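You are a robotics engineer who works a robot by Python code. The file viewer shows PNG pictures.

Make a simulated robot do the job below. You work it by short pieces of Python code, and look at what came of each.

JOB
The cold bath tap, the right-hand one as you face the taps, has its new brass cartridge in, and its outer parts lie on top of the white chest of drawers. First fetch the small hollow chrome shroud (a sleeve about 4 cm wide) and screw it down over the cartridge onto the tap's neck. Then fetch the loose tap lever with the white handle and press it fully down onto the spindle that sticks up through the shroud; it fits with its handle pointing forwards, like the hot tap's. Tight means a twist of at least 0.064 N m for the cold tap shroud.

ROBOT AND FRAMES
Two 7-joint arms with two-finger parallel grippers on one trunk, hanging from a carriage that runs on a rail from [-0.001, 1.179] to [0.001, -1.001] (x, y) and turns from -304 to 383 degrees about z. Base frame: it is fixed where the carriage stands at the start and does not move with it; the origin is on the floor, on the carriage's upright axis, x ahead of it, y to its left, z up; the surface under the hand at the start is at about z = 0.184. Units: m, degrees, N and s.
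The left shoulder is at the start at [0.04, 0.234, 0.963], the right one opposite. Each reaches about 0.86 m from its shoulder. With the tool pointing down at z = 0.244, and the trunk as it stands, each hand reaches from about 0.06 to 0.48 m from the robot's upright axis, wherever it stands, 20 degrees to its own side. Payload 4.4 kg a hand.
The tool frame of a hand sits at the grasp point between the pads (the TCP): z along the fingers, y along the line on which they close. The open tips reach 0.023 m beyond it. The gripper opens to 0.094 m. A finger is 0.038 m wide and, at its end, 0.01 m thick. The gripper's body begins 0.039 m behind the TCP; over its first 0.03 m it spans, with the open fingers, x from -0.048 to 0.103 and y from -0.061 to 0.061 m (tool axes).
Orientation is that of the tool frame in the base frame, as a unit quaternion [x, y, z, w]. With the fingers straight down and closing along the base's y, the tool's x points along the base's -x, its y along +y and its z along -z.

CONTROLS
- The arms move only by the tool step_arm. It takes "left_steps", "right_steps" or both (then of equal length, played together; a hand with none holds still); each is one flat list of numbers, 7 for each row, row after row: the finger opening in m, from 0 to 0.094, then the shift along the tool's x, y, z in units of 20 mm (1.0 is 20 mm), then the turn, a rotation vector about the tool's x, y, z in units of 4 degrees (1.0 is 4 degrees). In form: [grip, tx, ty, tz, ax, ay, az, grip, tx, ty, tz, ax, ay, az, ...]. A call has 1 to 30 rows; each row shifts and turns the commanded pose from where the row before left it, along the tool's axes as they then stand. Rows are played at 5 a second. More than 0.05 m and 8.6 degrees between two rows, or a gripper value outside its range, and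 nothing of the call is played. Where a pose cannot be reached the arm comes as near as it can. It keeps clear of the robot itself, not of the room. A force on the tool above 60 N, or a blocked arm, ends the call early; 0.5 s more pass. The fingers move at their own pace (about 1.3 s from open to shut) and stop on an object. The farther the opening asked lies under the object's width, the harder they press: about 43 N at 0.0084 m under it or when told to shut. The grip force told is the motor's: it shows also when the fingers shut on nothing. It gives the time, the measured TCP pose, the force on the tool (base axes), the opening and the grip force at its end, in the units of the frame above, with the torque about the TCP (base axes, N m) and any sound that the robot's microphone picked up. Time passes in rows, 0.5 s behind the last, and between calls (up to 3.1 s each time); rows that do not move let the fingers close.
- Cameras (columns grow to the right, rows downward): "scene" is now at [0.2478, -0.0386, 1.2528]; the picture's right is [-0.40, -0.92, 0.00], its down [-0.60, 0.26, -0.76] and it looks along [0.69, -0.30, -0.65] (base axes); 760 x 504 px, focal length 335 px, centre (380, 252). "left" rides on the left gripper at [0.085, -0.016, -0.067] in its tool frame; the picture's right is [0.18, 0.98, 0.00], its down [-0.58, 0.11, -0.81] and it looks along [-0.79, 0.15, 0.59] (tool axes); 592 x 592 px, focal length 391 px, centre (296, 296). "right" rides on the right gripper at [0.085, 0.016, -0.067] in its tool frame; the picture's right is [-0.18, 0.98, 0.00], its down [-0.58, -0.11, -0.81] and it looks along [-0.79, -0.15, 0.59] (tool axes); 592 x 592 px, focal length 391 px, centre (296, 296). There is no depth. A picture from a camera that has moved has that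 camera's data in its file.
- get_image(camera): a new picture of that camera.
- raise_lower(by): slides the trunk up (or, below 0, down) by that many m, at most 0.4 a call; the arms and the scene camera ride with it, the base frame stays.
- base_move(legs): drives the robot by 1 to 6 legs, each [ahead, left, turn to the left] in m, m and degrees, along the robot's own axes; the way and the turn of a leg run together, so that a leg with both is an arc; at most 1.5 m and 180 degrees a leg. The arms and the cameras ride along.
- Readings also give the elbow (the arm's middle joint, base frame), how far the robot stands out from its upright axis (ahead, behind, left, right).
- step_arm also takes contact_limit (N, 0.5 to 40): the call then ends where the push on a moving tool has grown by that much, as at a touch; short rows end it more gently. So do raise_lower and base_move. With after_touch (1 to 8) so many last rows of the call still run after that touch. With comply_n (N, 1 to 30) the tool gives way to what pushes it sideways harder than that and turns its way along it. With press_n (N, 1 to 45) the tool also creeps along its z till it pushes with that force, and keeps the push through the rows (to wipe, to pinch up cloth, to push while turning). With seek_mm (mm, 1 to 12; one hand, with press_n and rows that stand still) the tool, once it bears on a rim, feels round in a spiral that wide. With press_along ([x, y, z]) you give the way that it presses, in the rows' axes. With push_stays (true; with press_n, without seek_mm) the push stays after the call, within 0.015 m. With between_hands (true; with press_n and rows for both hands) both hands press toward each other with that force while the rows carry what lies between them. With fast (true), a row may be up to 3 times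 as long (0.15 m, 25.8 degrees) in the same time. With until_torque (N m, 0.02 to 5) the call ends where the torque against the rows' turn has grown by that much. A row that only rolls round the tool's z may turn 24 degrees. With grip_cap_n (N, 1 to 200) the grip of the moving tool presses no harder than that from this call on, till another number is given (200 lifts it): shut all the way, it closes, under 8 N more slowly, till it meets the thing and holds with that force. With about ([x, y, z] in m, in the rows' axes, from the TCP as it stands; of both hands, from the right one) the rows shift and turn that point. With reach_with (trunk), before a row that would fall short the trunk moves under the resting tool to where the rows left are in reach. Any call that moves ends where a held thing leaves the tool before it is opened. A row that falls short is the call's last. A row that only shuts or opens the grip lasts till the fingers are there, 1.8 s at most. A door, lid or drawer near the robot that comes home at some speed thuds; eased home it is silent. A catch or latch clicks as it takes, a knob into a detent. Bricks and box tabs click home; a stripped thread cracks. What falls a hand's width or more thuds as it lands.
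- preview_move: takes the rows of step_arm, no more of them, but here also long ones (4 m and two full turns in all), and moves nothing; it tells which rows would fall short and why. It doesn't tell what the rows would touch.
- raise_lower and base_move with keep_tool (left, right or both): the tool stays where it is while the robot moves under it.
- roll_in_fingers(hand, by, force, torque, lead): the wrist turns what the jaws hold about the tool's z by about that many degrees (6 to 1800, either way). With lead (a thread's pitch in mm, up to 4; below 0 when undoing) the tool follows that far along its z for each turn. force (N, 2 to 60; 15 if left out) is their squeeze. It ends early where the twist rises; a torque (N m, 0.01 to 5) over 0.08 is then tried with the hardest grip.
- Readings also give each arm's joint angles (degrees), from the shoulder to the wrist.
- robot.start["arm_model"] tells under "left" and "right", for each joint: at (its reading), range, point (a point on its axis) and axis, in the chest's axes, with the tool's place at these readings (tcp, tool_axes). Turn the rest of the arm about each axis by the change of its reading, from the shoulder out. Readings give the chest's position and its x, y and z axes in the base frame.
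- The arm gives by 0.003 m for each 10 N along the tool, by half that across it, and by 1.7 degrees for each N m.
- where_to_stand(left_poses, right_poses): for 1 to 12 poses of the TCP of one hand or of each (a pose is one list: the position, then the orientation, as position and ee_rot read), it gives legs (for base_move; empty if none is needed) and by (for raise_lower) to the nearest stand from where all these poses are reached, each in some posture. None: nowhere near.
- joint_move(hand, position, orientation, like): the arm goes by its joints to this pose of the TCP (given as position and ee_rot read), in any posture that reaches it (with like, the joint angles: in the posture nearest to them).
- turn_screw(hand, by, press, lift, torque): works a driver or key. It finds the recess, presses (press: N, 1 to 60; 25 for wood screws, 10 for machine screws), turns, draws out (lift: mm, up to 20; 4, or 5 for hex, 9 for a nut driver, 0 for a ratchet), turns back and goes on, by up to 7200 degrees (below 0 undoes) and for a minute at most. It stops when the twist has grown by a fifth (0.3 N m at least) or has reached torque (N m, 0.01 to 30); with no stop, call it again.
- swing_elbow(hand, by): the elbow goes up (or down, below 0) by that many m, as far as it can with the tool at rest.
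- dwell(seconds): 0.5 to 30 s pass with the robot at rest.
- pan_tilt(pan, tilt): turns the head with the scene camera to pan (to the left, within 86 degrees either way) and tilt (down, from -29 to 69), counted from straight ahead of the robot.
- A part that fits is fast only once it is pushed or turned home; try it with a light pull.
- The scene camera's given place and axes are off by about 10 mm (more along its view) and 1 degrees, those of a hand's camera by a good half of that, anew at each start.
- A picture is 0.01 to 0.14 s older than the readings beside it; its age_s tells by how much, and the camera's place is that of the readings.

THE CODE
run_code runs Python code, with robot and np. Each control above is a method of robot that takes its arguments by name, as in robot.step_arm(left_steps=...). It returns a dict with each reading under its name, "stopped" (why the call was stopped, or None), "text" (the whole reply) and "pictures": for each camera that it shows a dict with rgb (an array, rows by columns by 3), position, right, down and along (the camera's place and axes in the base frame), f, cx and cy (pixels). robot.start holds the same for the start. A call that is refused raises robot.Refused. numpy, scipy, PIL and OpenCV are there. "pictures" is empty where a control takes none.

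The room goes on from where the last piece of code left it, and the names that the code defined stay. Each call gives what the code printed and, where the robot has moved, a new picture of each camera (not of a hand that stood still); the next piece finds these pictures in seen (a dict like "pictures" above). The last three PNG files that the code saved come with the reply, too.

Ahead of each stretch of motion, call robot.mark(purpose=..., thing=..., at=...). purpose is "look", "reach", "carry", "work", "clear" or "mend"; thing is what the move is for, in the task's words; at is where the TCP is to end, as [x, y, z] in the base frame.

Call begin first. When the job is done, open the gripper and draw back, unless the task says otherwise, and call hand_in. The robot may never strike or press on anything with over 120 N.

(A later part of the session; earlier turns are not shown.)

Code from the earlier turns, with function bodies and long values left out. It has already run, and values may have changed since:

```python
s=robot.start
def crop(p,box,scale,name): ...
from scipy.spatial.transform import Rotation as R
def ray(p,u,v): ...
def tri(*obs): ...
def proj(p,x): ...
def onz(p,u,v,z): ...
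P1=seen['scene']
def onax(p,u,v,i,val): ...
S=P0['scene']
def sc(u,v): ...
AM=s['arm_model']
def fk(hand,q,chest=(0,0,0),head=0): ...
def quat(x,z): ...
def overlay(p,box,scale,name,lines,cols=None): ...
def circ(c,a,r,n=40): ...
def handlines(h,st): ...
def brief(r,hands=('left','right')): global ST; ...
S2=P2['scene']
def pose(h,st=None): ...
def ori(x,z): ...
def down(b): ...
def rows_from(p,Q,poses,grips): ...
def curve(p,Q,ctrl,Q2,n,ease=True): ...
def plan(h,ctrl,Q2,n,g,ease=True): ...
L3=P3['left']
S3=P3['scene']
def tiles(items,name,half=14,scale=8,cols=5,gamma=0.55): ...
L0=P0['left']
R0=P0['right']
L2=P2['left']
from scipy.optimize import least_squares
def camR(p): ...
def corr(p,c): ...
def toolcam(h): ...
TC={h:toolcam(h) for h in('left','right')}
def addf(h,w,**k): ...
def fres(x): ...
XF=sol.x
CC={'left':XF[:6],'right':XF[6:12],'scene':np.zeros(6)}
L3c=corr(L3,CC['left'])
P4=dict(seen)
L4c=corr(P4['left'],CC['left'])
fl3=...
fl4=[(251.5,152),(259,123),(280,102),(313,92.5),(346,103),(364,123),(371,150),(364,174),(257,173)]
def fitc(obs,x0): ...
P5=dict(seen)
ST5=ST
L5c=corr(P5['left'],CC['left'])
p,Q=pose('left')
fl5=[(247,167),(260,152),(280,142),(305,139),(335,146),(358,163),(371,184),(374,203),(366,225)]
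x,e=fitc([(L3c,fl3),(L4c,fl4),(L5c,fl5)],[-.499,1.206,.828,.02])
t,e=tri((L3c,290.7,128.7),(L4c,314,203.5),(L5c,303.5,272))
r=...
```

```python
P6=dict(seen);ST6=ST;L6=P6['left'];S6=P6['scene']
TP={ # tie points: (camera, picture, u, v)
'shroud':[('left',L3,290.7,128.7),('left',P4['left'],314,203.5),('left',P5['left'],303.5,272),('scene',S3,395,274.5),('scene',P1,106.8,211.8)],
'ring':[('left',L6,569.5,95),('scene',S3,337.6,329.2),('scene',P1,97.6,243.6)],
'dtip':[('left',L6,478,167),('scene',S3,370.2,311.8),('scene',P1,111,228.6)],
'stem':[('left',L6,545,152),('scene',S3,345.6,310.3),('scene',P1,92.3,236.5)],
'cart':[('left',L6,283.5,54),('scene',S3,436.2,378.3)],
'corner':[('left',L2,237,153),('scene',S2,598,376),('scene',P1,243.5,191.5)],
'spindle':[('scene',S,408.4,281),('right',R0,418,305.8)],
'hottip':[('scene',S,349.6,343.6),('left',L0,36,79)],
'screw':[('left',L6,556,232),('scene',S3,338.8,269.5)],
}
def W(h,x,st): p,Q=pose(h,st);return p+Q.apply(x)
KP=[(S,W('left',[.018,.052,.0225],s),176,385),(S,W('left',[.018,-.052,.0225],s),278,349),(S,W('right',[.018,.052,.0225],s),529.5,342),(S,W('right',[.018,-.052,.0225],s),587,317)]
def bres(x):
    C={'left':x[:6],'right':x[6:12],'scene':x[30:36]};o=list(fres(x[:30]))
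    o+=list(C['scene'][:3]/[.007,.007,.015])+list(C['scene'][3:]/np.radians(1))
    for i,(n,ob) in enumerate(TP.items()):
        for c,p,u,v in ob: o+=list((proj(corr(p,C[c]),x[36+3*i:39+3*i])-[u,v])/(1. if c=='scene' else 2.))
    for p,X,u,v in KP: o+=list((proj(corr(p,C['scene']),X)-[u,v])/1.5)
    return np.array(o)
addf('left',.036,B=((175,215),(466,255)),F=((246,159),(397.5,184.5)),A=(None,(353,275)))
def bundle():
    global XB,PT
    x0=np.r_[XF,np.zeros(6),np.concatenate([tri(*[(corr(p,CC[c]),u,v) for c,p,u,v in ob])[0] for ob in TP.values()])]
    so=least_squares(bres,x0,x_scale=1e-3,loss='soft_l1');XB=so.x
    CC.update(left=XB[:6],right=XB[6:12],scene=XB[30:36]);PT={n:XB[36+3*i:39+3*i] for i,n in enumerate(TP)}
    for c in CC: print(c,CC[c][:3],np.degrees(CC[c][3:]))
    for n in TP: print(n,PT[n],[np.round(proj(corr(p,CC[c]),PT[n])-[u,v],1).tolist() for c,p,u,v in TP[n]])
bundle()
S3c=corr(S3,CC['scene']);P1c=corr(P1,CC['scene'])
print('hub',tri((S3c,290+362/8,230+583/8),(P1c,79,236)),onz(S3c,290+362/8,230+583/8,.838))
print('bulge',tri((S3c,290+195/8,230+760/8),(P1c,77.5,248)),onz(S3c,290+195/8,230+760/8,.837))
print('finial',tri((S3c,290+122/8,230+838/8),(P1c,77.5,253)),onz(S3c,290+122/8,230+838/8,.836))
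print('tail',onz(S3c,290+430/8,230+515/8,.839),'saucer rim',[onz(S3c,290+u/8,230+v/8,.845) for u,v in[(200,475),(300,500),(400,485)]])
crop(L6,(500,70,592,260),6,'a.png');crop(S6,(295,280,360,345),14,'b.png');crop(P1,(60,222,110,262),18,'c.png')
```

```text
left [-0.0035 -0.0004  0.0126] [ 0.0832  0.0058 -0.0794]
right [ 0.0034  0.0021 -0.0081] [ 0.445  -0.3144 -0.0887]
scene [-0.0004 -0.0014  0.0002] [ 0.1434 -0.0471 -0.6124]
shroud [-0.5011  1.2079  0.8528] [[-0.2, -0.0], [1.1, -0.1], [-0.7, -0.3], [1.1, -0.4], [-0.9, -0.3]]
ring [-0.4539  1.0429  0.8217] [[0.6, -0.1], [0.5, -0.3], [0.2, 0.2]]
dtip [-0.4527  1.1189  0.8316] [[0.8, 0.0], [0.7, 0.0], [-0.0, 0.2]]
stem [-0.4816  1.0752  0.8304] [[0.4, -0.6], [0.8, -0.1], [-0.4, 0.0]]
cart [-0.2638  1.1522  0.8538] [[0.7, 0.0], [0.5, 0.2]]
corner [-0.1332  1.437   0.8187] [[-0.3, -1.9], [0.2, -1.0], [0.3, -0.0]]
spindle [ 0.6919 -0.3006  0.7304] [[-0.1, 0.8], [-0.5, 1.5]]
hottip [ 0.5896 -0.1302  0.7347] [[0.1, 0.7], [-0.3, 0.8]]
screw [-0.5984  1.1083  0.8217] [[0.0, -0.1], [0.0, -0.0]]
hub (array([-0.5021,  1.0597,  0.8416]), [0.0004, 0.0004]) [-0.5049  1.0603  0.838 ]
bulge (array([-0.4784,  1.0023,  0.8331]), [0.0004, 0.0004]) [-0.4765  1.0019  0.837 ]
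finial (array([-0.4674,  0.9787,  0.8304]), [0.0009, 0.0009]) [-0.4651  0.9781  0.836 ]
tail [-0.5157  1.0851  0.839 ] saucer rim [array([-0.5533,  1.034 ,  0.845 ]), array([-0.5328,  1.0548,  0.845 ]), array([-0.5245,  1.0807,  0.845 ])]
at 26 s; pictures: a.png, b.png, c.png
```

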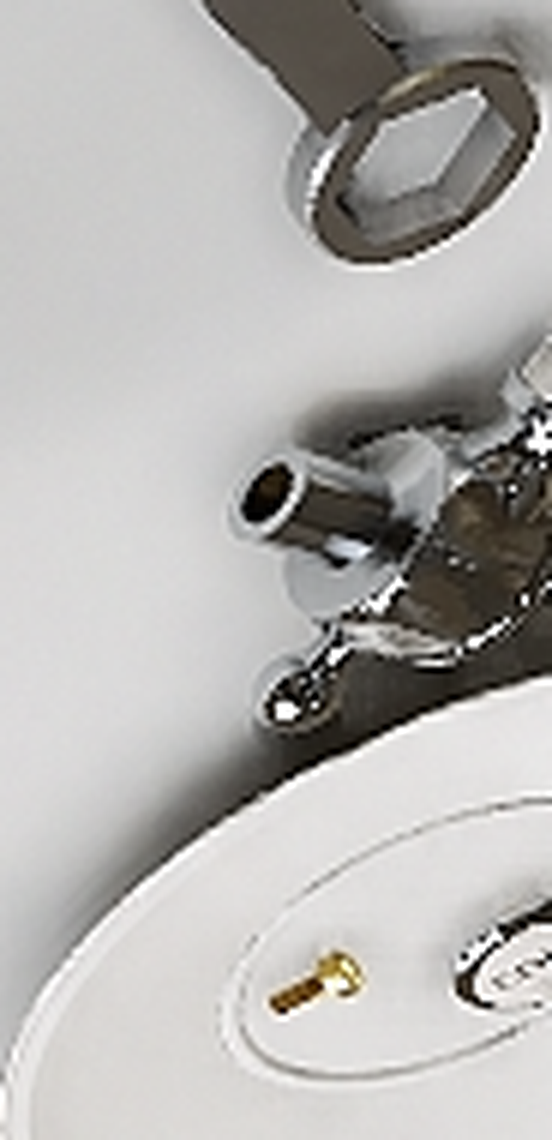

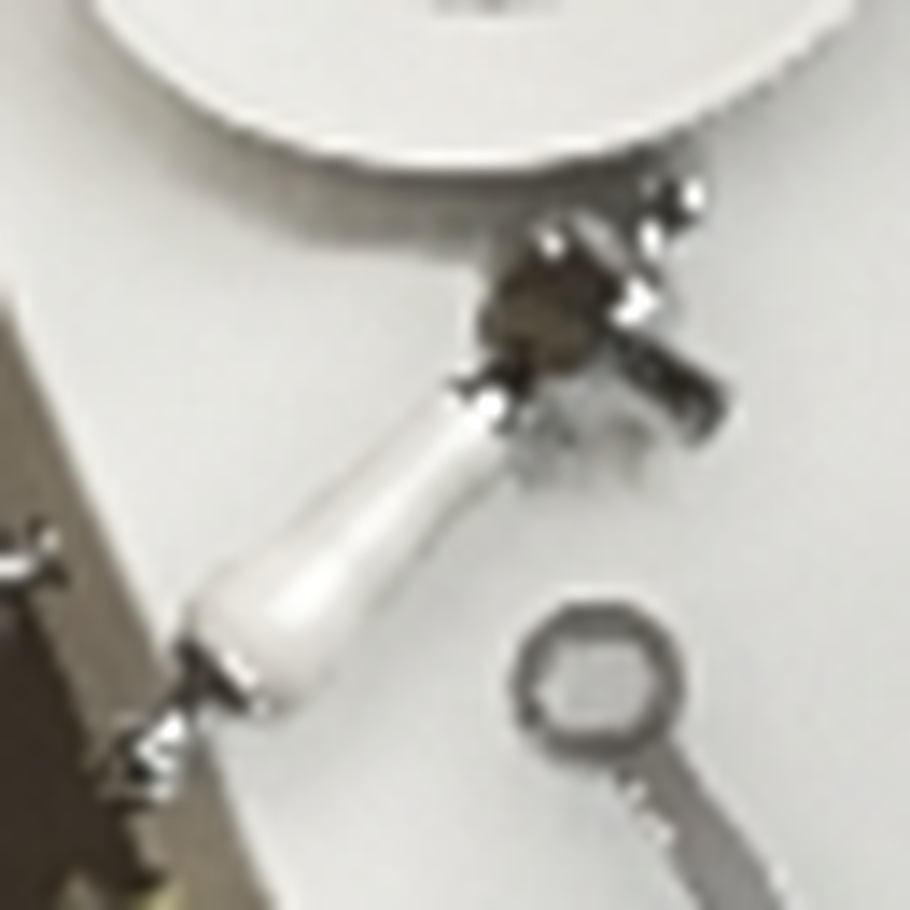

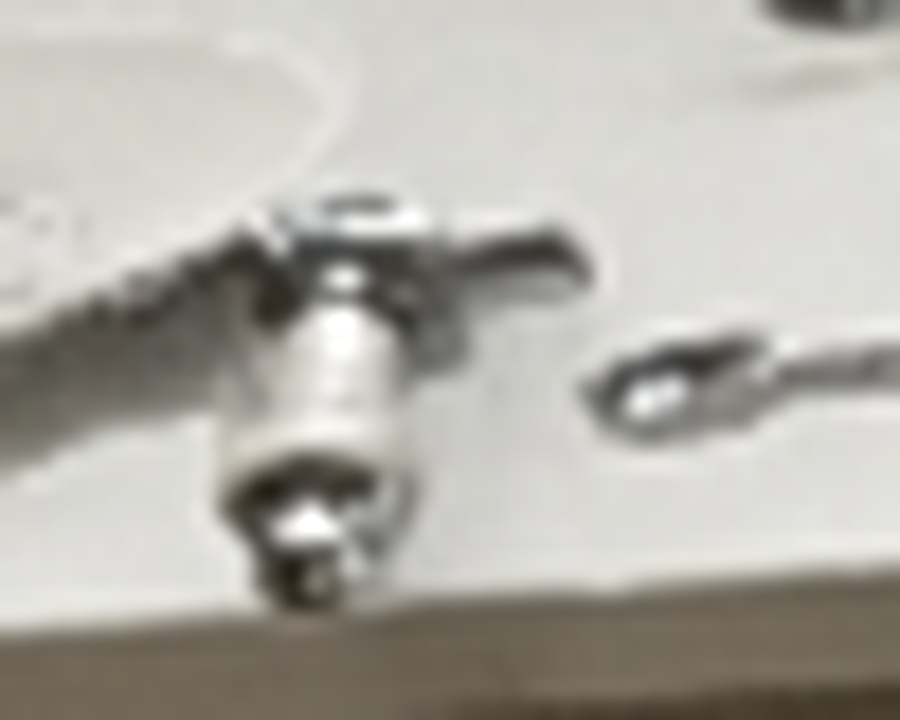

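```python
def ik(h,p,Q,chest,head,q0,wq=0.0005,ez=None):
    lo,hi=np.array(AM[h]['range']).T;q0=np.clip(np.array(q0,float),lo+.1,hi-.1)
    def f(q):
        t,T,pts,_=fk(h,q,chest,head)
        o=np.r_[(t-p)*100,(R.from_matrix(T)*Q.inv()).as_rotvec()*20,(q-q0)*wq]
        return o if ez is None else np.r_[o,(pts[3][2]-ez)*5]
    so=least_squares(f,q0,bounds=(lo,hi));t,T,pts,_=fk(h,so.x,chest,head)
    return np.round(so.x,0),round(float(np.linalg.norm(so.fun[:6])),3),pts[3]
qr=ST['right_joint angles']
G=np.array([-0.479,1.011,0.853])
for yc,hd in[(0.62,150),(0.62,160),(0.7,155),(0.752,160)]:
    for b,j7 in((-64,60),(116,-120)):
        print(yc,hd,b,ik('right',G,down(b),[0,yc,1.163],hd,qr[:6]+[j7]))
print()
for cz in(0.96,1.0):
  for yc,hd in[(-0.45,0),(-0.35,5),(-0.25,15)]:
    for ez in(0.72,0.82,0.92):
        print(cz,yc,hd,ez,ik('right',np.array([0.637,-0.316,0.745]),ori([1,0,0],[0,1,0]),[0,yc,cz],hd,[60,30,-44,60,90,-60,-160],ez=ez))
    print('   near',ik('right',np.array([0.637,-0.316,0.745]),ori([-1,0,0],[0,1,0]),[0,yc,cz],hd,[60,30,-44,60,90,-60,0]))
    print('   flip',ik('right',np.array([0.637,-0.316,0.745]),ori([1,0,0],[0,1,0]),[0,yc,cz],hd,[60,30,-44,60,0,60,0]))
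    print('   left',ik('left',np.array([0.692,-0.301,0.70]),down(200),[0,yc,cz],hd,ST['left_joint angles']))
```

```text
0.62 150 -64 (array([ 62.,  17., -66.,  72.,  60., -95.,  81.]), 0.0, array([-0.1599,  1.0815,  1.0032]))
0.62 150 116 (array([ 62.,  18., -66.,  72.,  60., -95., -99.]), 0.0, array([-0.1598,  1.0816,  1.0031]))
0.62 160 -64 (array([ 57.,  31., -61.,  84.,  61., -96.,  87.]), 0.0, array([-0.1695,  1.1142,  0.9942]))
0.62 160 116 (array([ 57.,  31., -61.,  84.,  61., -96., -93.]), 0.0, array([-0.1693,  1.1143,  0.9941]))
0.7 155 -64 (array([ 58.,  19., -65.,  83.,  58., -98.,  94.]), 0.0, array([-0.1842,  1.1489,  0.984 ]))
0.7 155 116 (array([ 58.,  19., -65.,  83.,  58., -98., -86.]), 0.0, array([-0.184,  1.149,  0.984]))
0.752 160 -64 (array([  56.,   21.,  -64.,   89.,   57., -101.,  102.]), 0.0, array([-0.2087,  1.1898,  0.9719]))
0.752 160 116 (array([  56.,   21.,  -64.,   89.,   57., -101.,  -78.]), 0.0, array([-0.2086,  1.1899,  0.9718]))

0.96 -0.45 0 0.72 (array([  48.,  -13.,  -16.,   48.,   90.,  -70., -172.]), 0.234, array([ 0.3282, -0.5909,  0.7376]))
0.96 -0.45 0 0.82 (array([  48.,  -13.,  -16.,   48.,   91.,  -69., -172.]), 0.236, array([ 0.3291, -0.5925,  0.7381]))
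0.96 -0.45 0 0.92 (array([  48.,  -12.,  -17.,   48.,   92.,  -69., -172.]), 0.244, array([ 0.3303, -0.5947,  0.7387]))
   near (array([ 52.,  -6., -36.,  47., 112., -61.,   5.]), 0.0, array([ 0.3465, -0.6282,  0.7499]))
   flip (array([ 63.,   3., -72.,  47., -25.,  49.,  -9.]), 0.0, array([ 0.3795, -0.6721,  0.7992]))
   left (array([ 81.,  15., -90.,  48.,  85., -83.,  54.]), 0.0, array([ 0.4058, -0.1488,  0.9052]))
0.96 -0.35 5 0.72 (array([  45.,   14.,  -36.,   65.,  119.,  -61., -170.]), 0.0, array([ 0.3459, -0.625 ,  0.7199]))
0.96 -0.35 5 0.82 (array([  48.,   16.,  -42.,   65.,  126.,  -57., -172.]), 0.05, array([ 0.3529, -0.6396,  0.7319]))
0.96 -0.35 5 0.92 (array([  48.,   17.,  -43.,   65.,  126.,  -57., -172.]), 0.107, array([ 0.3536, -0.641 ,  0.7332]))
   near (array([ 45.,  13., -34.,  65., 116., -62.,  11.]), 0.0, array([ 0.3439, -0.6203,  0.7168]))
   flip (array([ 59.,  24., -68.,  65., -25.,  48.,  -6.]), 0.0, array([ 0.38  , -0.6757,  0.7872]))
   left (array([ 81., -16., -87.,  10.,  83., -82.,  41.]), 0.182, array([ 0.3779, -0.213 ,  0.9077]))
0.96 -0.25 15 0.72 (array([  34.,   37.,  -27.,   79.,  130.,  -61., -170.]), 0.0, array([ 0.3436, -0.6205,  0.7199]))
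0.96 -0.25 15 0.82 (array([  35.,   39.,  -31.,   80.,  133.,  -59., -172.]), 0.052, array([ 0.3469, -0.6281,  0.7283]))
0.96 -0.25 15 0.92 (array([  36.,   39.,  -31.,   80.,  134.,  -59., -172.]), 0.109, array([ 0.3473, -0.6292,  0.7296]))
   near (array([ 33.,  34., -22.,  79., 125., -63.,  12.]), 0.0, array([ 0.3394, -0.6085,  0.7084]))
   flip (array([ 48.,  48., -58.,  79., -20.,  50.,  -8.]), 0.0, array([ 0.3723, -0.6637,  0.7938]))
   left (array([ 80., -23., -90.,  27.,  81., -73.,  56.]), 6.414, array([ 0.34  , -0.0975,  0.9041]))
1.0 -0.45 0 0.72 (array([  45.,  -12.,  -18.,   48.,   90.,  -67., -172.]), 1.635, array([ 0.3193, -0.5963,  0.7644]))
1.0 -0.45 0 0.82 (array([  45.,  -12.,  -18.,   48.,   90.,  -67., -172.]), 1.635, array([ 0.3197, -0.5965,  0.7648]))
1.0 -0.45 0 0.92 (array([  45.,  -12.,  -18.,   48.,   90.,  -67., -172.]), 1.636, array([ 0.3201, -0.5967,  0.7652]))
   near (array([ 51.,  -8., -33.,  39., 112., -63.,  -3.]), 0.0, array([ 0.343 , -0.6143,  0.789 ]))
   flip (array([ 61.,  -1., -71.,  39., -25.,  53., -14.]), 0.0, array([ 0.3713, -0.6507,  0.8257]))
   left (array([ 78.,  13., -91.,  44.,  85., -79.,  52.]), 0.0, array([ 0.4039, -0.1595,  0.9247]))
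1.0 -0.35 5 0.72 (array([  39.,   -2.,   -6.,   60.,   90.,  -79., -171.]), 0.002, array([ 0.3162, -0.5396,  0.7277]))
1.0 -0.35 5 0.82 (array([  40.,    4.,  -18.,   60.,  102.,  -72., -172.]), 0.05, array([ 0.3247, -0.5746,  0.733 ]))
1.0 -0.35 5 0.92 (array([  40.,    5.,  -20.,   60.,  104.,  -71., -172.]), 0.106, array([ 0.326 , -0.5789,  0.7343]))
   near (array([ 43.,  11., -32.,  60., 117., -64.,   5.]), 0.0, array([ 0.3373, -0.6088,  0.7477]))
   flip (array([ 56.,  21., -68.,  60., -24.,  51., -11.]), 0.0, array([ 0.3739, -0.6612,  0.8095]))
   left (array([ 77., -16., -80.,  10.,  74., -79.,  41.]), 0.705, array([ 0.3745, -0.2122,  0.9268]))
1.0 -0.25 15 0.72 (array([  29.,   27.,  -14.,   75.,  117.,  -70., -170.]), 0.0, array([ 0.3254, -0.5744,  0.7201]))
1.0 -0.25 15 0.82 (array([  30.,   30.,  -19.,   75.,  122.,  -67., -172.]), 0.05, array([ 0.3296, -0.5888,  0.7296]))
1.0 -0.25 15 0.92 (array([  30.,   30.,  -19.,   75.,  122.,  -67., -172.]), 0.105, array([ 0.3302, -0.5904,  0.7309]))
   near (array([ 31.,  32., -22.,  75., 125., -65.,   6.]), 0.0, array([ 0.3326, -0.5971,  0.7362]))
   flip (array([ 46.,  46., -58.,  75., -20.,  53., -13.]), 0.0, array([ 0.3691, -0.6517,  0.8157]))
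   left (array([ 77., -23., -90.,  26.,  78., -69.,  55.]), 6.871, array([ 0.3357, -0.0987,  0.9226]))
at 26 s; pictures: none, as the robot has not moved
```

```python
def leg(dy,h0,turn):
    m=np.radians(h0+turn/2);k=1 if turn==0 else np.radians(turn/2)/np.sin(np.radians(turn/2))
    return [float(k*dy*np.sin(m)),float(k*dy*np.cos(m)),float(turn)]
robot.mark(purpose='reach',thing='tap lever with the white handle',at=[-0.479,1.011,0.853])
r=robot.base_move(legs=[leg(-0.13,101.1,18),[0,0,36]]);brief(r,())
r=robot.pan_tilt(pan=-20,tilt=52);brief(r)
```

```text
stopped: stopped in leg 1: the held thing left the tool; the commanded pose is now the measured one t 28.7 robot [0.0015, 0.6732, 111.5] chest [-0.0001, 0.6748, 1.1615]
  * heard thud, thud
stopped: None t 30.6 robot [0.0015, 0.6733, 111.5] chest [-0.0, 0.675, 1.1615]
left position=[-0.3148, 0.994, 1.0596] ee_rot=[0.909, -0.417, -0.002, 0.001] force=[0.4, -0.1, -0.5] wrist_torque=[-0.03, 0.04, 0.01] gripper_width=0.0002 grasp_force=0.0 joint angles=[91.7, 46.3, -80.9, 124.9, 96.8, -97.9, 98.2] elbow=[-0.5699, 0.7944, 1.1768]
right position=[0.1956, 1.2126, 1.0924] ee_rot=[0.827, -0.562, 0.0, 0.0] force=[0.5, 0.7, 0.0] wrist_torque=[-0.03, -0.01, 0.0] gripper_width=0.0939 grasp_force=0.0 joint angles=[66.0, 67.0, -44.0, 116.2, 92.0, -115.3, 45.8] elbow=[0.4544, 1.0743, 1.1137]
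at 31 s; pictures: scene, right, left
```

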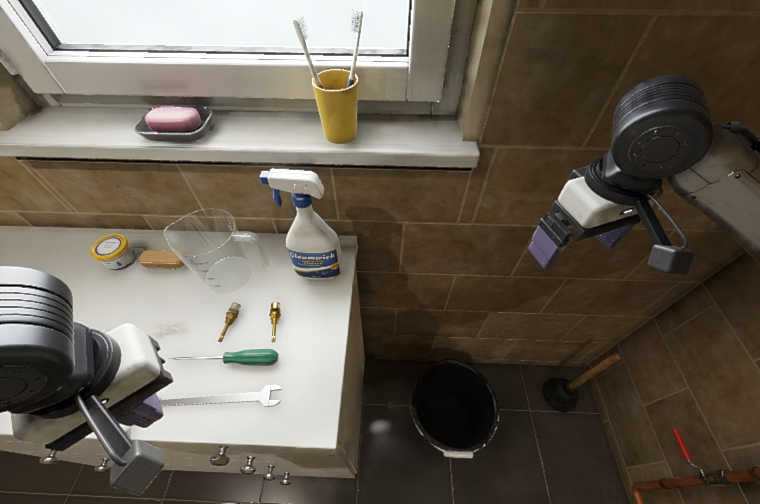

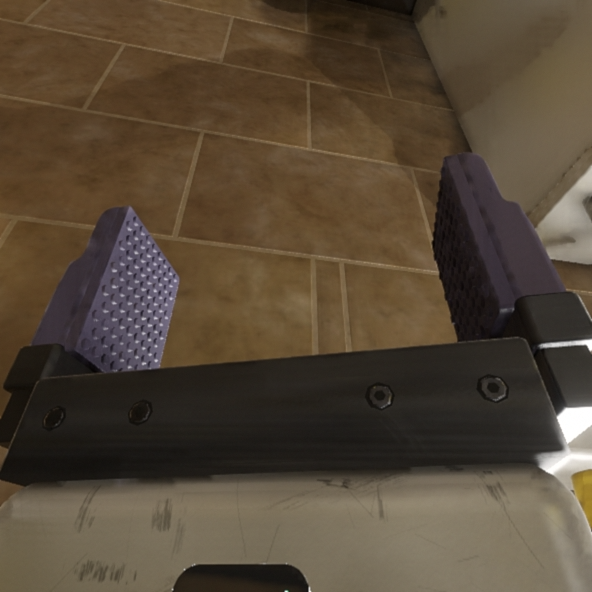

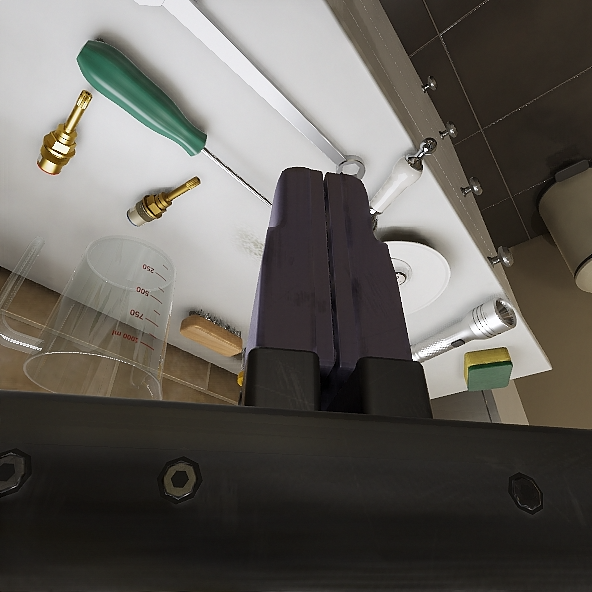

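```python
P7=dict(seen);ST7=ST
robot.mark(purpose='mend',thing='chrome shroud',at=ST['left_position'])
r=robot.pan_tilt(pan=55,tilt=69);brief(r,())
```

```text
stopped: None t 32.4 robot [0.0015, 0.6733, 111.5] chest [-0.0, 0.675, 1.1615]
at 32 s; pictures: scene
```

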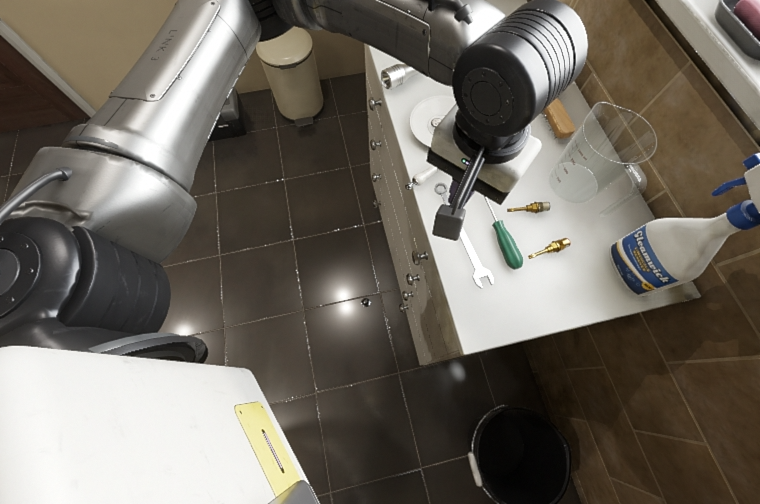

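```python
S8=seen['scene'];S8b=robot.get_image(camera='scene')['pictures']['scene']
S8c=corr(S8,CC['scene'])
tiles([(S8,366,302),(S8b,366,302)],'a.png',half=16,scale=14,cols=2,gamma=.7)
F=onz(S8c,366,302,0.012);print(F)
print('chest foot',onz(S8c,419,366,0),onz(S8c,375,195,0),'bucket',onz(S8c,470,455,0.27),onz(S8c,520,460,0.27))
for z in(0.03,0.06,0.1):
  for h in('left','right'):
    print(z,h,robot.where_to_stand(**{h+'_poses':[[F[0],F[1],z,*down(-60).as_quat()]]})['text'])
print(ST['trunk travel left (down, up)'])
print('bath',[onz(corr(P1,CC['scene']),u,v,0.59) for u,v in[(330,414),(370,390),(420,375),(470,376),(600,455)]])
```

```text
[-0.4458  0.8543  0.012 ]
chest foot [-0.1474  1.0075  0.    ] [-0.9548  1.0062  0.    ] bucket [0.1327 1.0566 0.27  ] [0.1778 1.1966 0.27  ]
0.03 left legs: [[0.1499, -0.0595, 0.0]]
by: -0.4
0.03 right legs: [[0.0201, -0.0083, 0.0], [0.0, 0.0, 90.0]]
by: -0.4
0.06 left legs: [[0.1499, -0.0595, 0.0]]
by: -0.4
0.06 right legs: [[0.0201, -0.0083, 0.0], [0.0, 0.0, 90.0]]
by: -0.4
0.1 left legs: [[0.0731, -0.0292, 0.0]]
by: -0.4
0.1 right legs: [[0.0201, -0.0083, 0.0], [0.0, 0.0, 90.0]]
by: -0.4
[-0.459, 0.311]
bath [array([0.1532, 0.5796, 0.59  ]), array([0.2498, 0.6268, 0.59  ]), array([0.3795, 0.6499, 0.59  ]), array([0.5021, 0.6267, 0.59  ]), array([0.6826, 0.4012, 0.59  ])]
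at 32 s; pictures: scene, a.png
```

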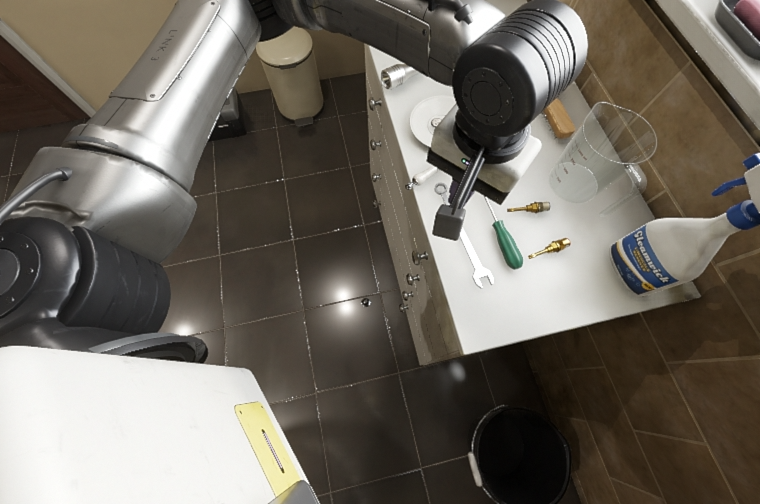

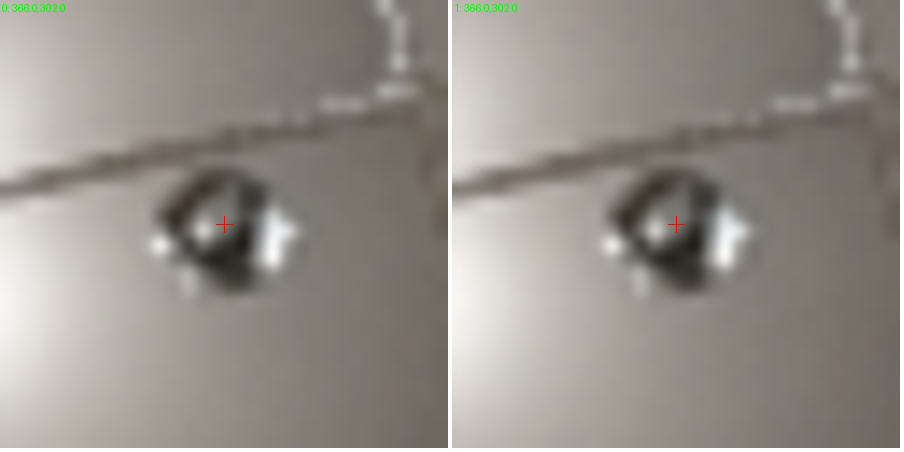

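```python
rows=plan('left',[[-0.40,0.80,1.05],[-0.50,0.82,0.85],[-0.446,0.850,0.56]],down(-45),20,0.07)
pv=robot.preview_move(left_steps=rows)['text'];print(pv)
if pv.startswith('every'):
    robot.mark(purpose='mend',thing='chrome shroud',at=[-0.446,0.85,0.13])
    r=robot.step_arm(left_steps=rows);brief(r,('left',))
    if r['stopped'] is None and r['left_elbow'][1]<0.85:
        r=robot.raise_lower(by=-0.4);brief(r)
```

```text
every row is in reach
stopped: None t 37.0 robot [0.0015, 0.6733, 111.5] chest [-0.0001, 0.675, 1.1617]
left position=[-0.4456, 0.8491, 0.5626] ee_rot=[0.924, -0.382, 0.0, 0.001] force=[-0.4, -0.5, 0.5] wrist_torque=[-0.04, -0.01, -0.02] gripper_width=0.0697 grasp_force=0.0 joint angles=[42.9, 53.5, -104.2, 91.4, 48.8, -43.6, 83.7] elbow=[-0.5577, 0.67, 0.9761]
  * left joints allow a turn about the tool's z of [280.0, -100.0]
stopped: None t 42.2 robot [0.0015, 0.6733, 111.5] chest [-0.0013, 0.673, 0.762]
left position=[-0.4457, 0.8479, 0.1636] ee_rot=[0.924, -0.382, 0.0, 0.001] force=[0.4, -0.4, 0.1] wrist_torque=[0.02, -0.02, -0.03] gripper_width=0.0697 grasp_force=0.1 joint angles=[44.0, 53.6, -105.7, 91.9, 48.7, -43.3, 84.5] elbow=[-0.5557, 0.673, 0.5786]
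right position=[0.1956, 1.212, 0.6926] ee_rot=[0.827, -0.562, 0.0, 0.0] force=[0.3, -0.4, -0.1] wrist_torque=[0.02, 0.03, -0.01] gripper_width=0.0939 grasp_force=0.0 joint angles=[66.4, 67.1, -44.2, 116.1, 92.2, -115.4, 45.8] elbow=[0.456, 1.0723, 0.7133]
at 42 s; pictures: scene, right, left
```

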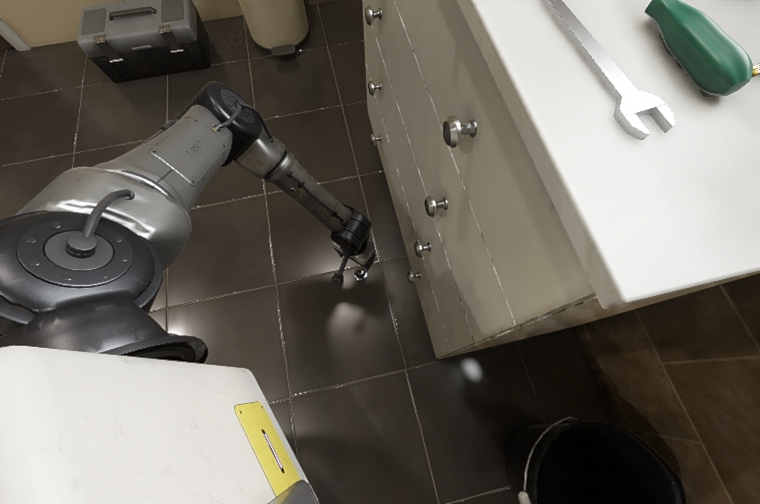

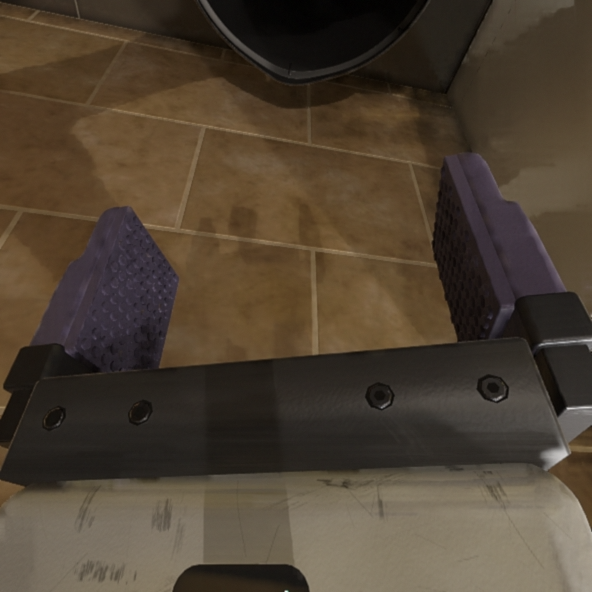

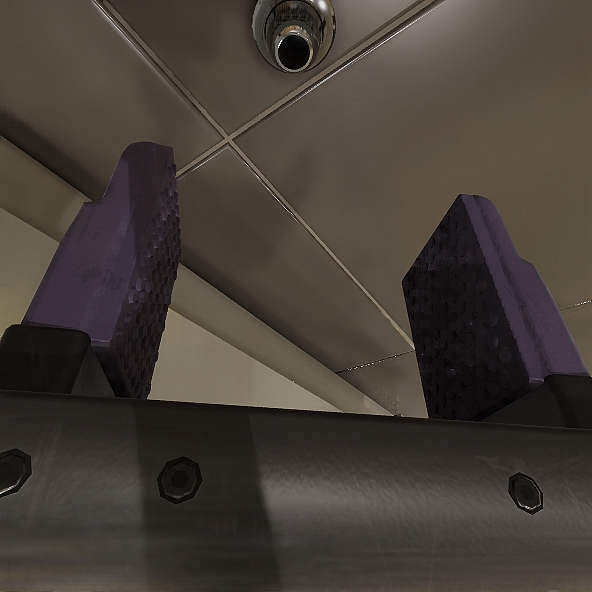

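```python
P9=dict(seen);ST9=ST
def C(P,c): return corr(P[c],CC[c])
L9c=C(P9,'left');print(onz(L9c,294,52,0.027),onz(L9c,293.5,25,0.002))
TL=corr(TC['left'],CC['left'])
p5,Q5=pose('left',ST5);top=onz(C(P5,'left'),303.5,272,0.8528)
tg=R.from_quat([0.887,-0.462,0,-0.002]).inv().apply(top-[-0.5016,1.2079,0.8572]);print(tg,proj(TL,[tg[0],0,tg[2]]))
def cropg(p,box,scale,name,g=.6):
    q=dict(p);q['rgb']=(255*(np.asarray(p['rgb'])/255.)**g).astype(np.uint8);crop(q,box,scale,name)
cropg(L6,(220,120,420,310),5,'a.png')
cropg(P7['left'],(260,150,390,260),7,'b.png',.45)
crop(P1,(96,205,122,228),30,'c.png')
```

```text
[-0.4448  0.8519  0.027 ] [-0.4429  0.8509  0.002 ]
[ 0.0002 -0.0002  0.0044] [309.9078 276.0793]
at 42 s; pictures: a.png, b.png, c.png
```

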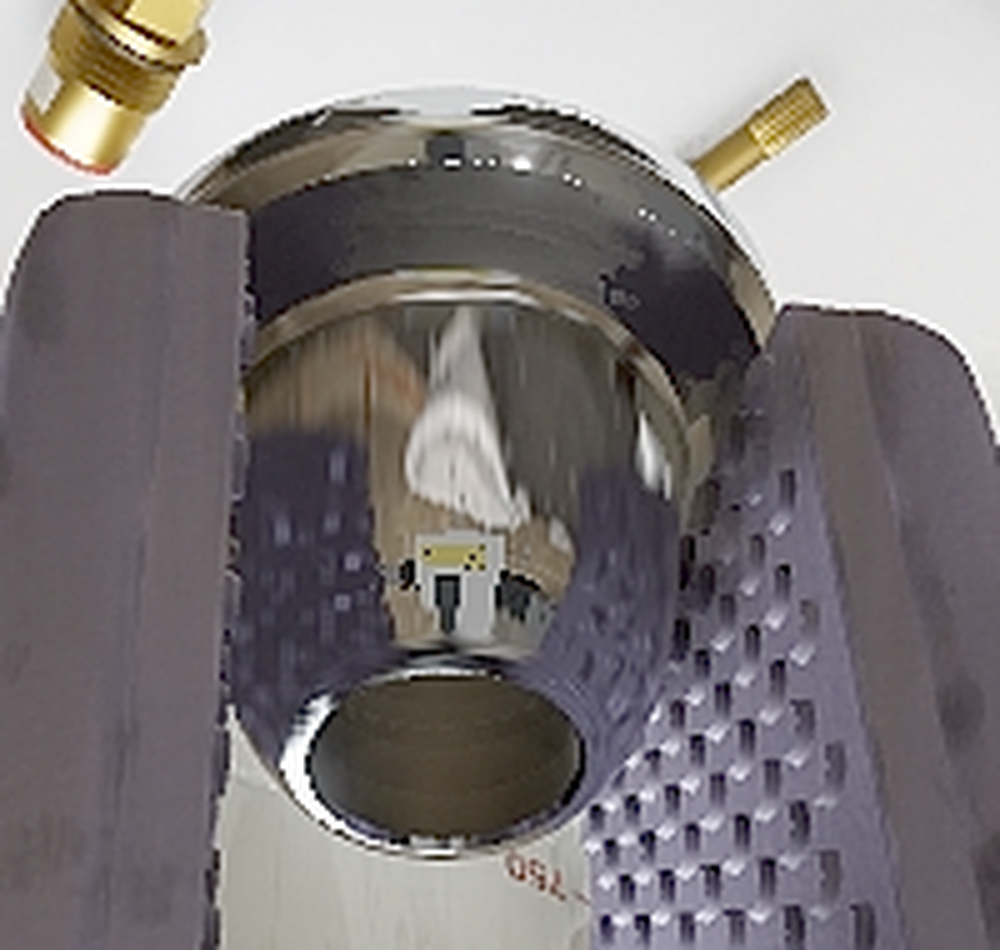

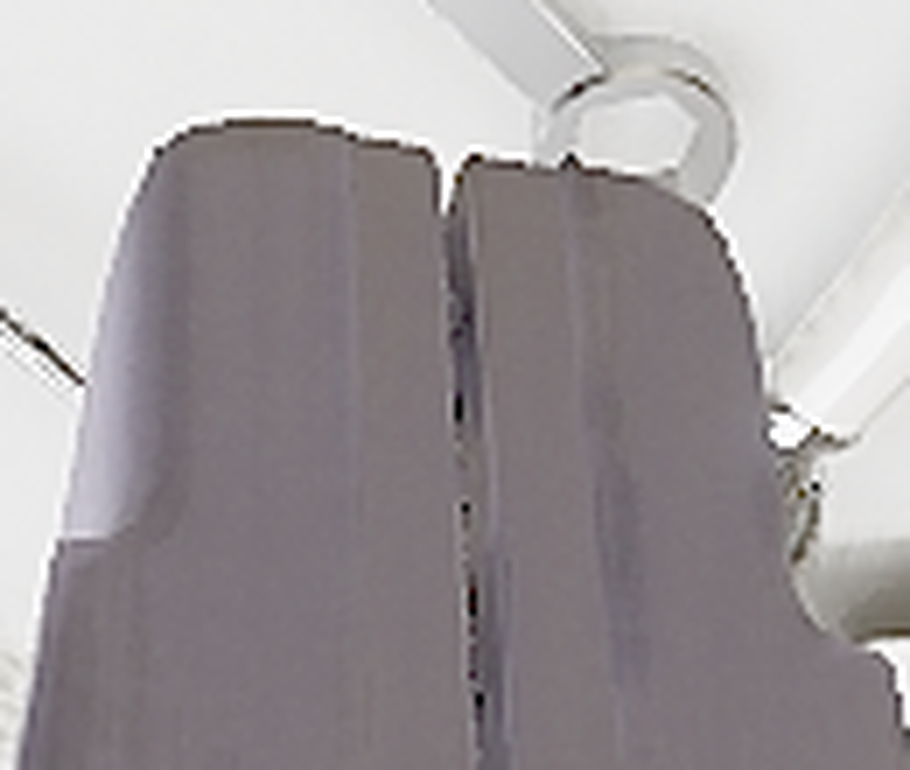

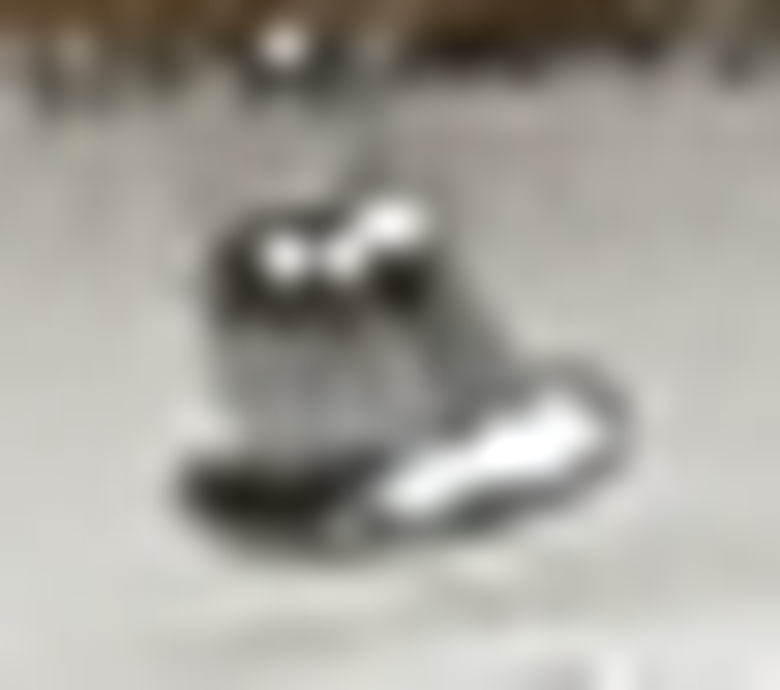

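```python
rows=plan('left',[[-0.444,0.8515,0.10],[-0.444,0.8515,0.048]],down(-45),7,0.054)
pv=robot.preview_move(left_steps=rows+[0.054,0,0,1.4,0,0,0])['text'];print(pv)
if pv.startswith('every'):
    robot.mark(purpose='mend',thing='chrome shroud',at=[-0.444,0.8515,0.023])
    r=robot.step_arm(left_steps=rows);brief(r,('left',))
```

```text
every row is in reach
stopped: None t 44.0 robot [0.0015, 0.6733, 111.5] chest [-0.0014, 0.6738, 0.7622]
left position=[-0.4431, 0.8522, 0.0484] ee_rot=[0.925, -0.381, -0.001, -0.001] force=[-0.2, -0.4, 0.7] wrist_torque=[0.04, -0.02, 0.03] gripper_width=0.0536 grasp_force=0.0 joint angles=[35.6, 38.0, -106.6, 62.0, 57.6, -29.2, 74.0] elbow=[-0.493, 0.7105, 0.4993]
  * left joints allow a turn about the tool's z of [270.0, -190.0]
at 44 s; pictures: scene, left
```

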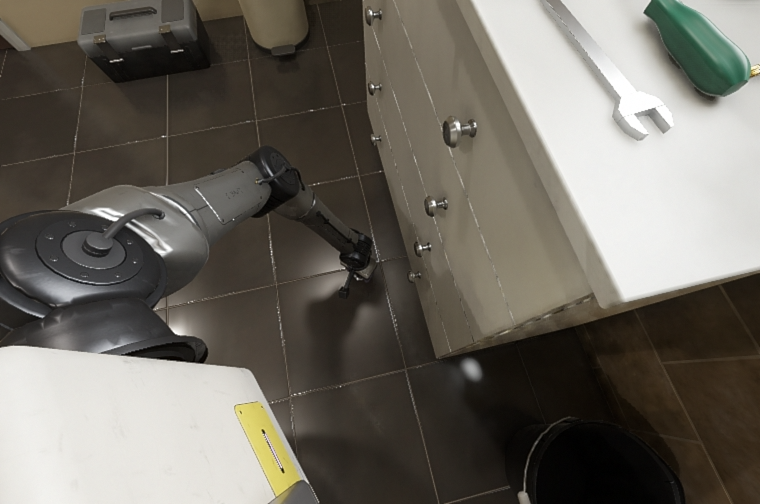

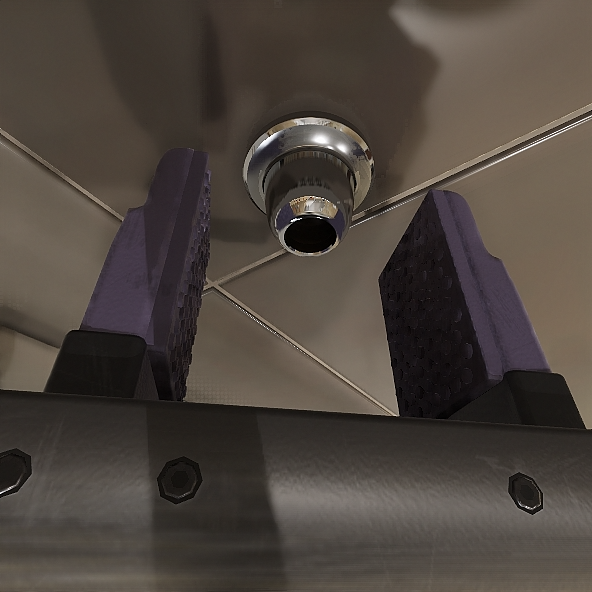

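```python
P10=dict(seen);ST10=ST;L10c=C(P10,'left')
t,e=tri((L9c,294,52),(L10c,309.5,234.5));print(t,e)
fl=[(242.5,176),(249,150),(272,127),(307,117),(342,125),(366,146),(375,172),(369,196),(250,199)]
for z in(0,.002,.004):
    pts=np.array([onz(L10c,u,v,z)[:2] for u,v in fl])
    so=least_squares(lambda x:(np.linalg.norm(pts-x[:2],axis=1)-x[2])*1e3,[-.444,.852,.02]);print(z,so.x)
print('tile cross',tri((L9c,228,141),(L10c,211,285)))
c=np.r_[so.x[:2],0]
q=dict(L10c);q['rgb']=(255*(np.asarray(q['rgb'])/255.)**.6).astype(np.uint8)
overlay(q,(225,95,395,270),6,'a.png',[circ(c+[0,0,z],[0,0,1],r_) for z,r_ in [(0,.02),(.004,.02),(.009,.013),(.0275,.0075)]])
```

```text
[-0.4431  0.8514  0.0312] [0.0005, 0.0005]
0 [-0.4481  0.855   0.0217]
0.002 [-0.4468  0.8542  0.0213]
0.004 [-0.4456  0.8534  0.0209]
tile cross (array([-0.4718,  0.9212, -0.0002]), [0.0007, 0.0007])
at 44 s; pictures: a.png
```

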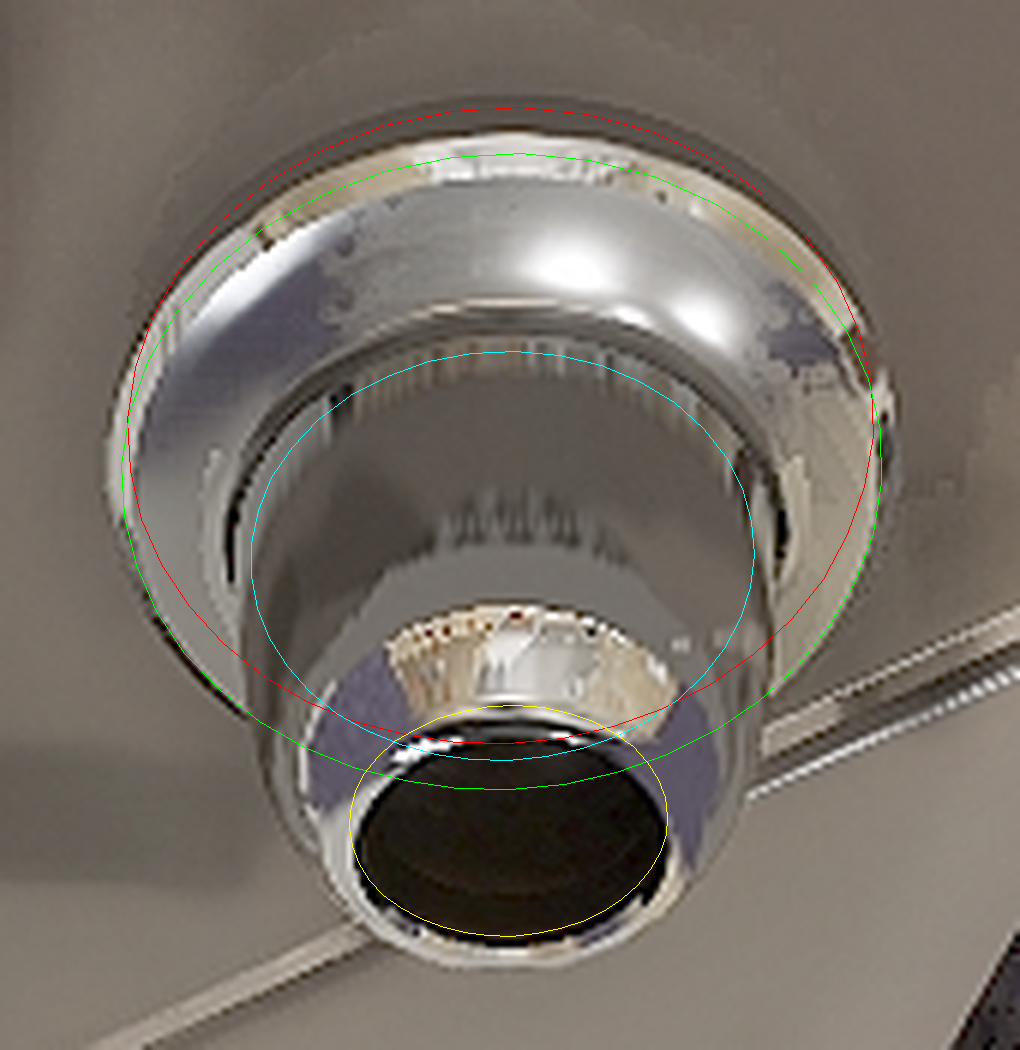

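```python
robot.mark(purpose='mend',thing='chrome shroud',at=[-0.445,0.853,0.023])
p,Q=pose('left')
ps=[(np.array([-0.445,0.853,z]),down(-45)) for z in(0.04,0.032,0.028,0.026,0.025,0.024,0.023,0.022,0.021,0.020)]
r=robot.step_arm(left_steps=rows_from(p,Q,ps,[0.054]*len(ps)),contact_limit=3);brief(r,('left',))
Pa=robot.get_image(camera='left')['pictures']
if r['left_position'][2]<0.026:
    r=robot.step_arm(left_steps=[0,0,0,0,0,0,0]*3,grip_cap_n=25);brief(r,('left',))
```

```text
stopped: stopped in row 8 (left hand): the force on the tool changed by as much as was asked; the commanded pose now lies on the row's line, as far along as the tool got t 46.4 robot [0.0015, 0.6733, 111.5] chest [-0.0019, 0.6738, 0.7622]
left position=[-0.4457, 0.8537, 0.0239] ee_rot=[0.923, -0.385, 0.0, -0.001] force=[-0.1, 0.6, 0.3] wrist_torque=[0.0, 0.0, -0.01] gripper_width=0.0536 grasp_force=0.1 joint angles=[33.4, 33.5, -106.3, 52.6, 64.2, -26.1, 66.1] elbow=[-0.467, 0.7202, 0.4831]
  * left joints allow a turn about the tool's z of [250.0, -120.0]
stopped: None t 48.0 robot [0.0015, 0.6733, 111.5] chest [-0.0019, 0.6739, 0.7622]
left position=[-0.4459, 0.8536, 0.0238] ee_rot=[0.923, -0.386, 0.0, 0.0] force=[-0.3, -1.1, 0.5] wrist_torque=[-0.02, -0.03, 0.01] gripper_width=0.039 grasp_force=26.0 joint angles=[33.4, 33.5, -106.3, 52.6, 64.3, -26.2, 66.1] elbow=[-0.4665, 0.7184, 0.4826]
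  * left joints allow a turn about the tool's z of [250.0, -120.0]
at 48 s; pictures: scene, left
```

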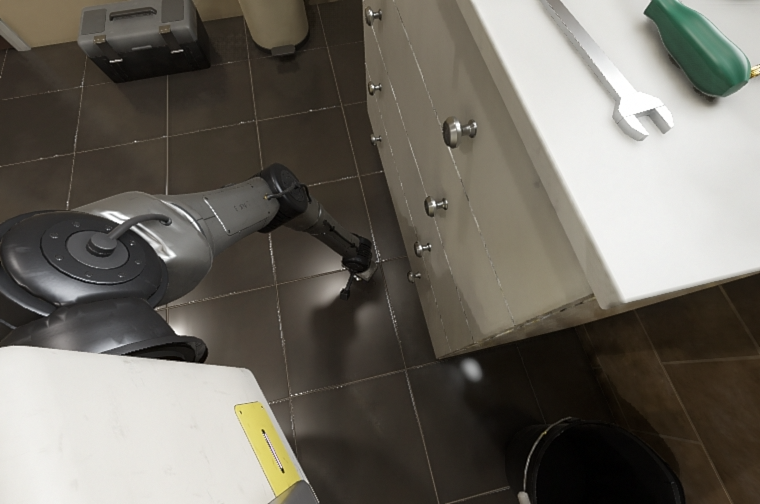

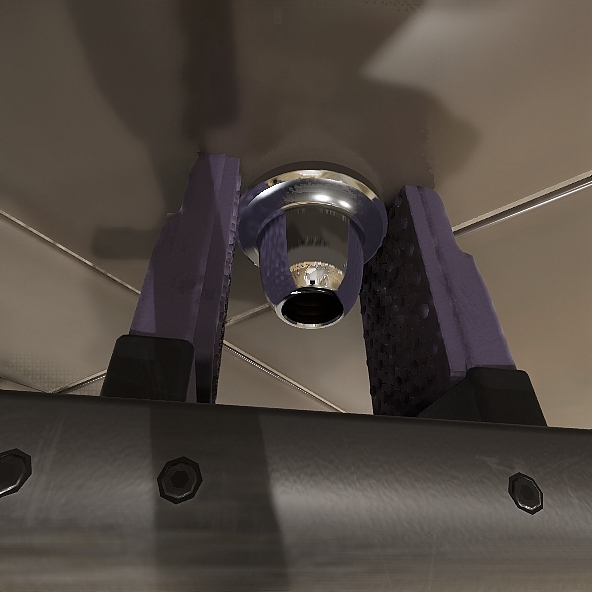

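```python
Pg=seen['left']
robot.mark(purpose='mend',thing='chrome shroud',at=[-0.446,0.853,0.04])
r=robot.step_arm(left_steps=[0,0,0,-0.25,0,0,0]*3);brief(r,('left',))
ims=[Pg,robot.get_image(camera='left')['pictures']['left']]
for i in range(2):
    r=robot.dwell(seconds=4);print(r['left_gripper_width'],r['left_grasp_force'],r['left_force'],r['stopped'])
    ims.append(robot.get_image(camera='left')['pictures']['left'])
brief(r,('left',))
tiles([(i,312,307) for i in ims]+[(i,314,180) for i in ims],'a.png',half=36,scale=4,cols=4)
```

```text
stopped: None t 49.0 robot [0.0015, 0.6733, 111.5] chest [-0.0019, 0.6737, 0.7622]
left position=[-0.4468, 0.852, 0.0384] ee_rot=[0.923, -0.385, -0.001, 0.0] force=[0.1, -0.3, -0.4] wrist_torque=[-0.02, 0.03, 0.01] gripper_width=0.039 grasp_force=24.9 joint angles=[34.5, 36.4, -106.0, 58.3, 60.0, -28.1, 70.3] elbow=[-0.4832, 0.7143, 0.4975]
  * left joints allow a turn about the tool's z of [260.0, -190.0]
0.039 25.2 [-0.7, -0.3, -1.0] None
0.039 24.8 [-0.8, -0.3, 0.3] None
stopped: None t 57.0 robot [0.0015, 0.6733, 111.5] chest [-0.0018, 0.6739, 0.7622]
left position=[-0.4464, 0.8525, 0.0384] ee_rot=[0.923, -0.385, 0.0, -0.001] force=[-0.8, -0.3, 0.3] wrist_torque=[-0.03, -0.01, -0.02] gripper_width=0.039 grasp_force=24.8 joint angles=[34.6, 36.4, -106.0, 58.2, 60.1, -28.1, 70.2] elbow=[-0.4821, 0.7116, 0.4935]
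at 57 s; pictures: scene, left, a.png
```

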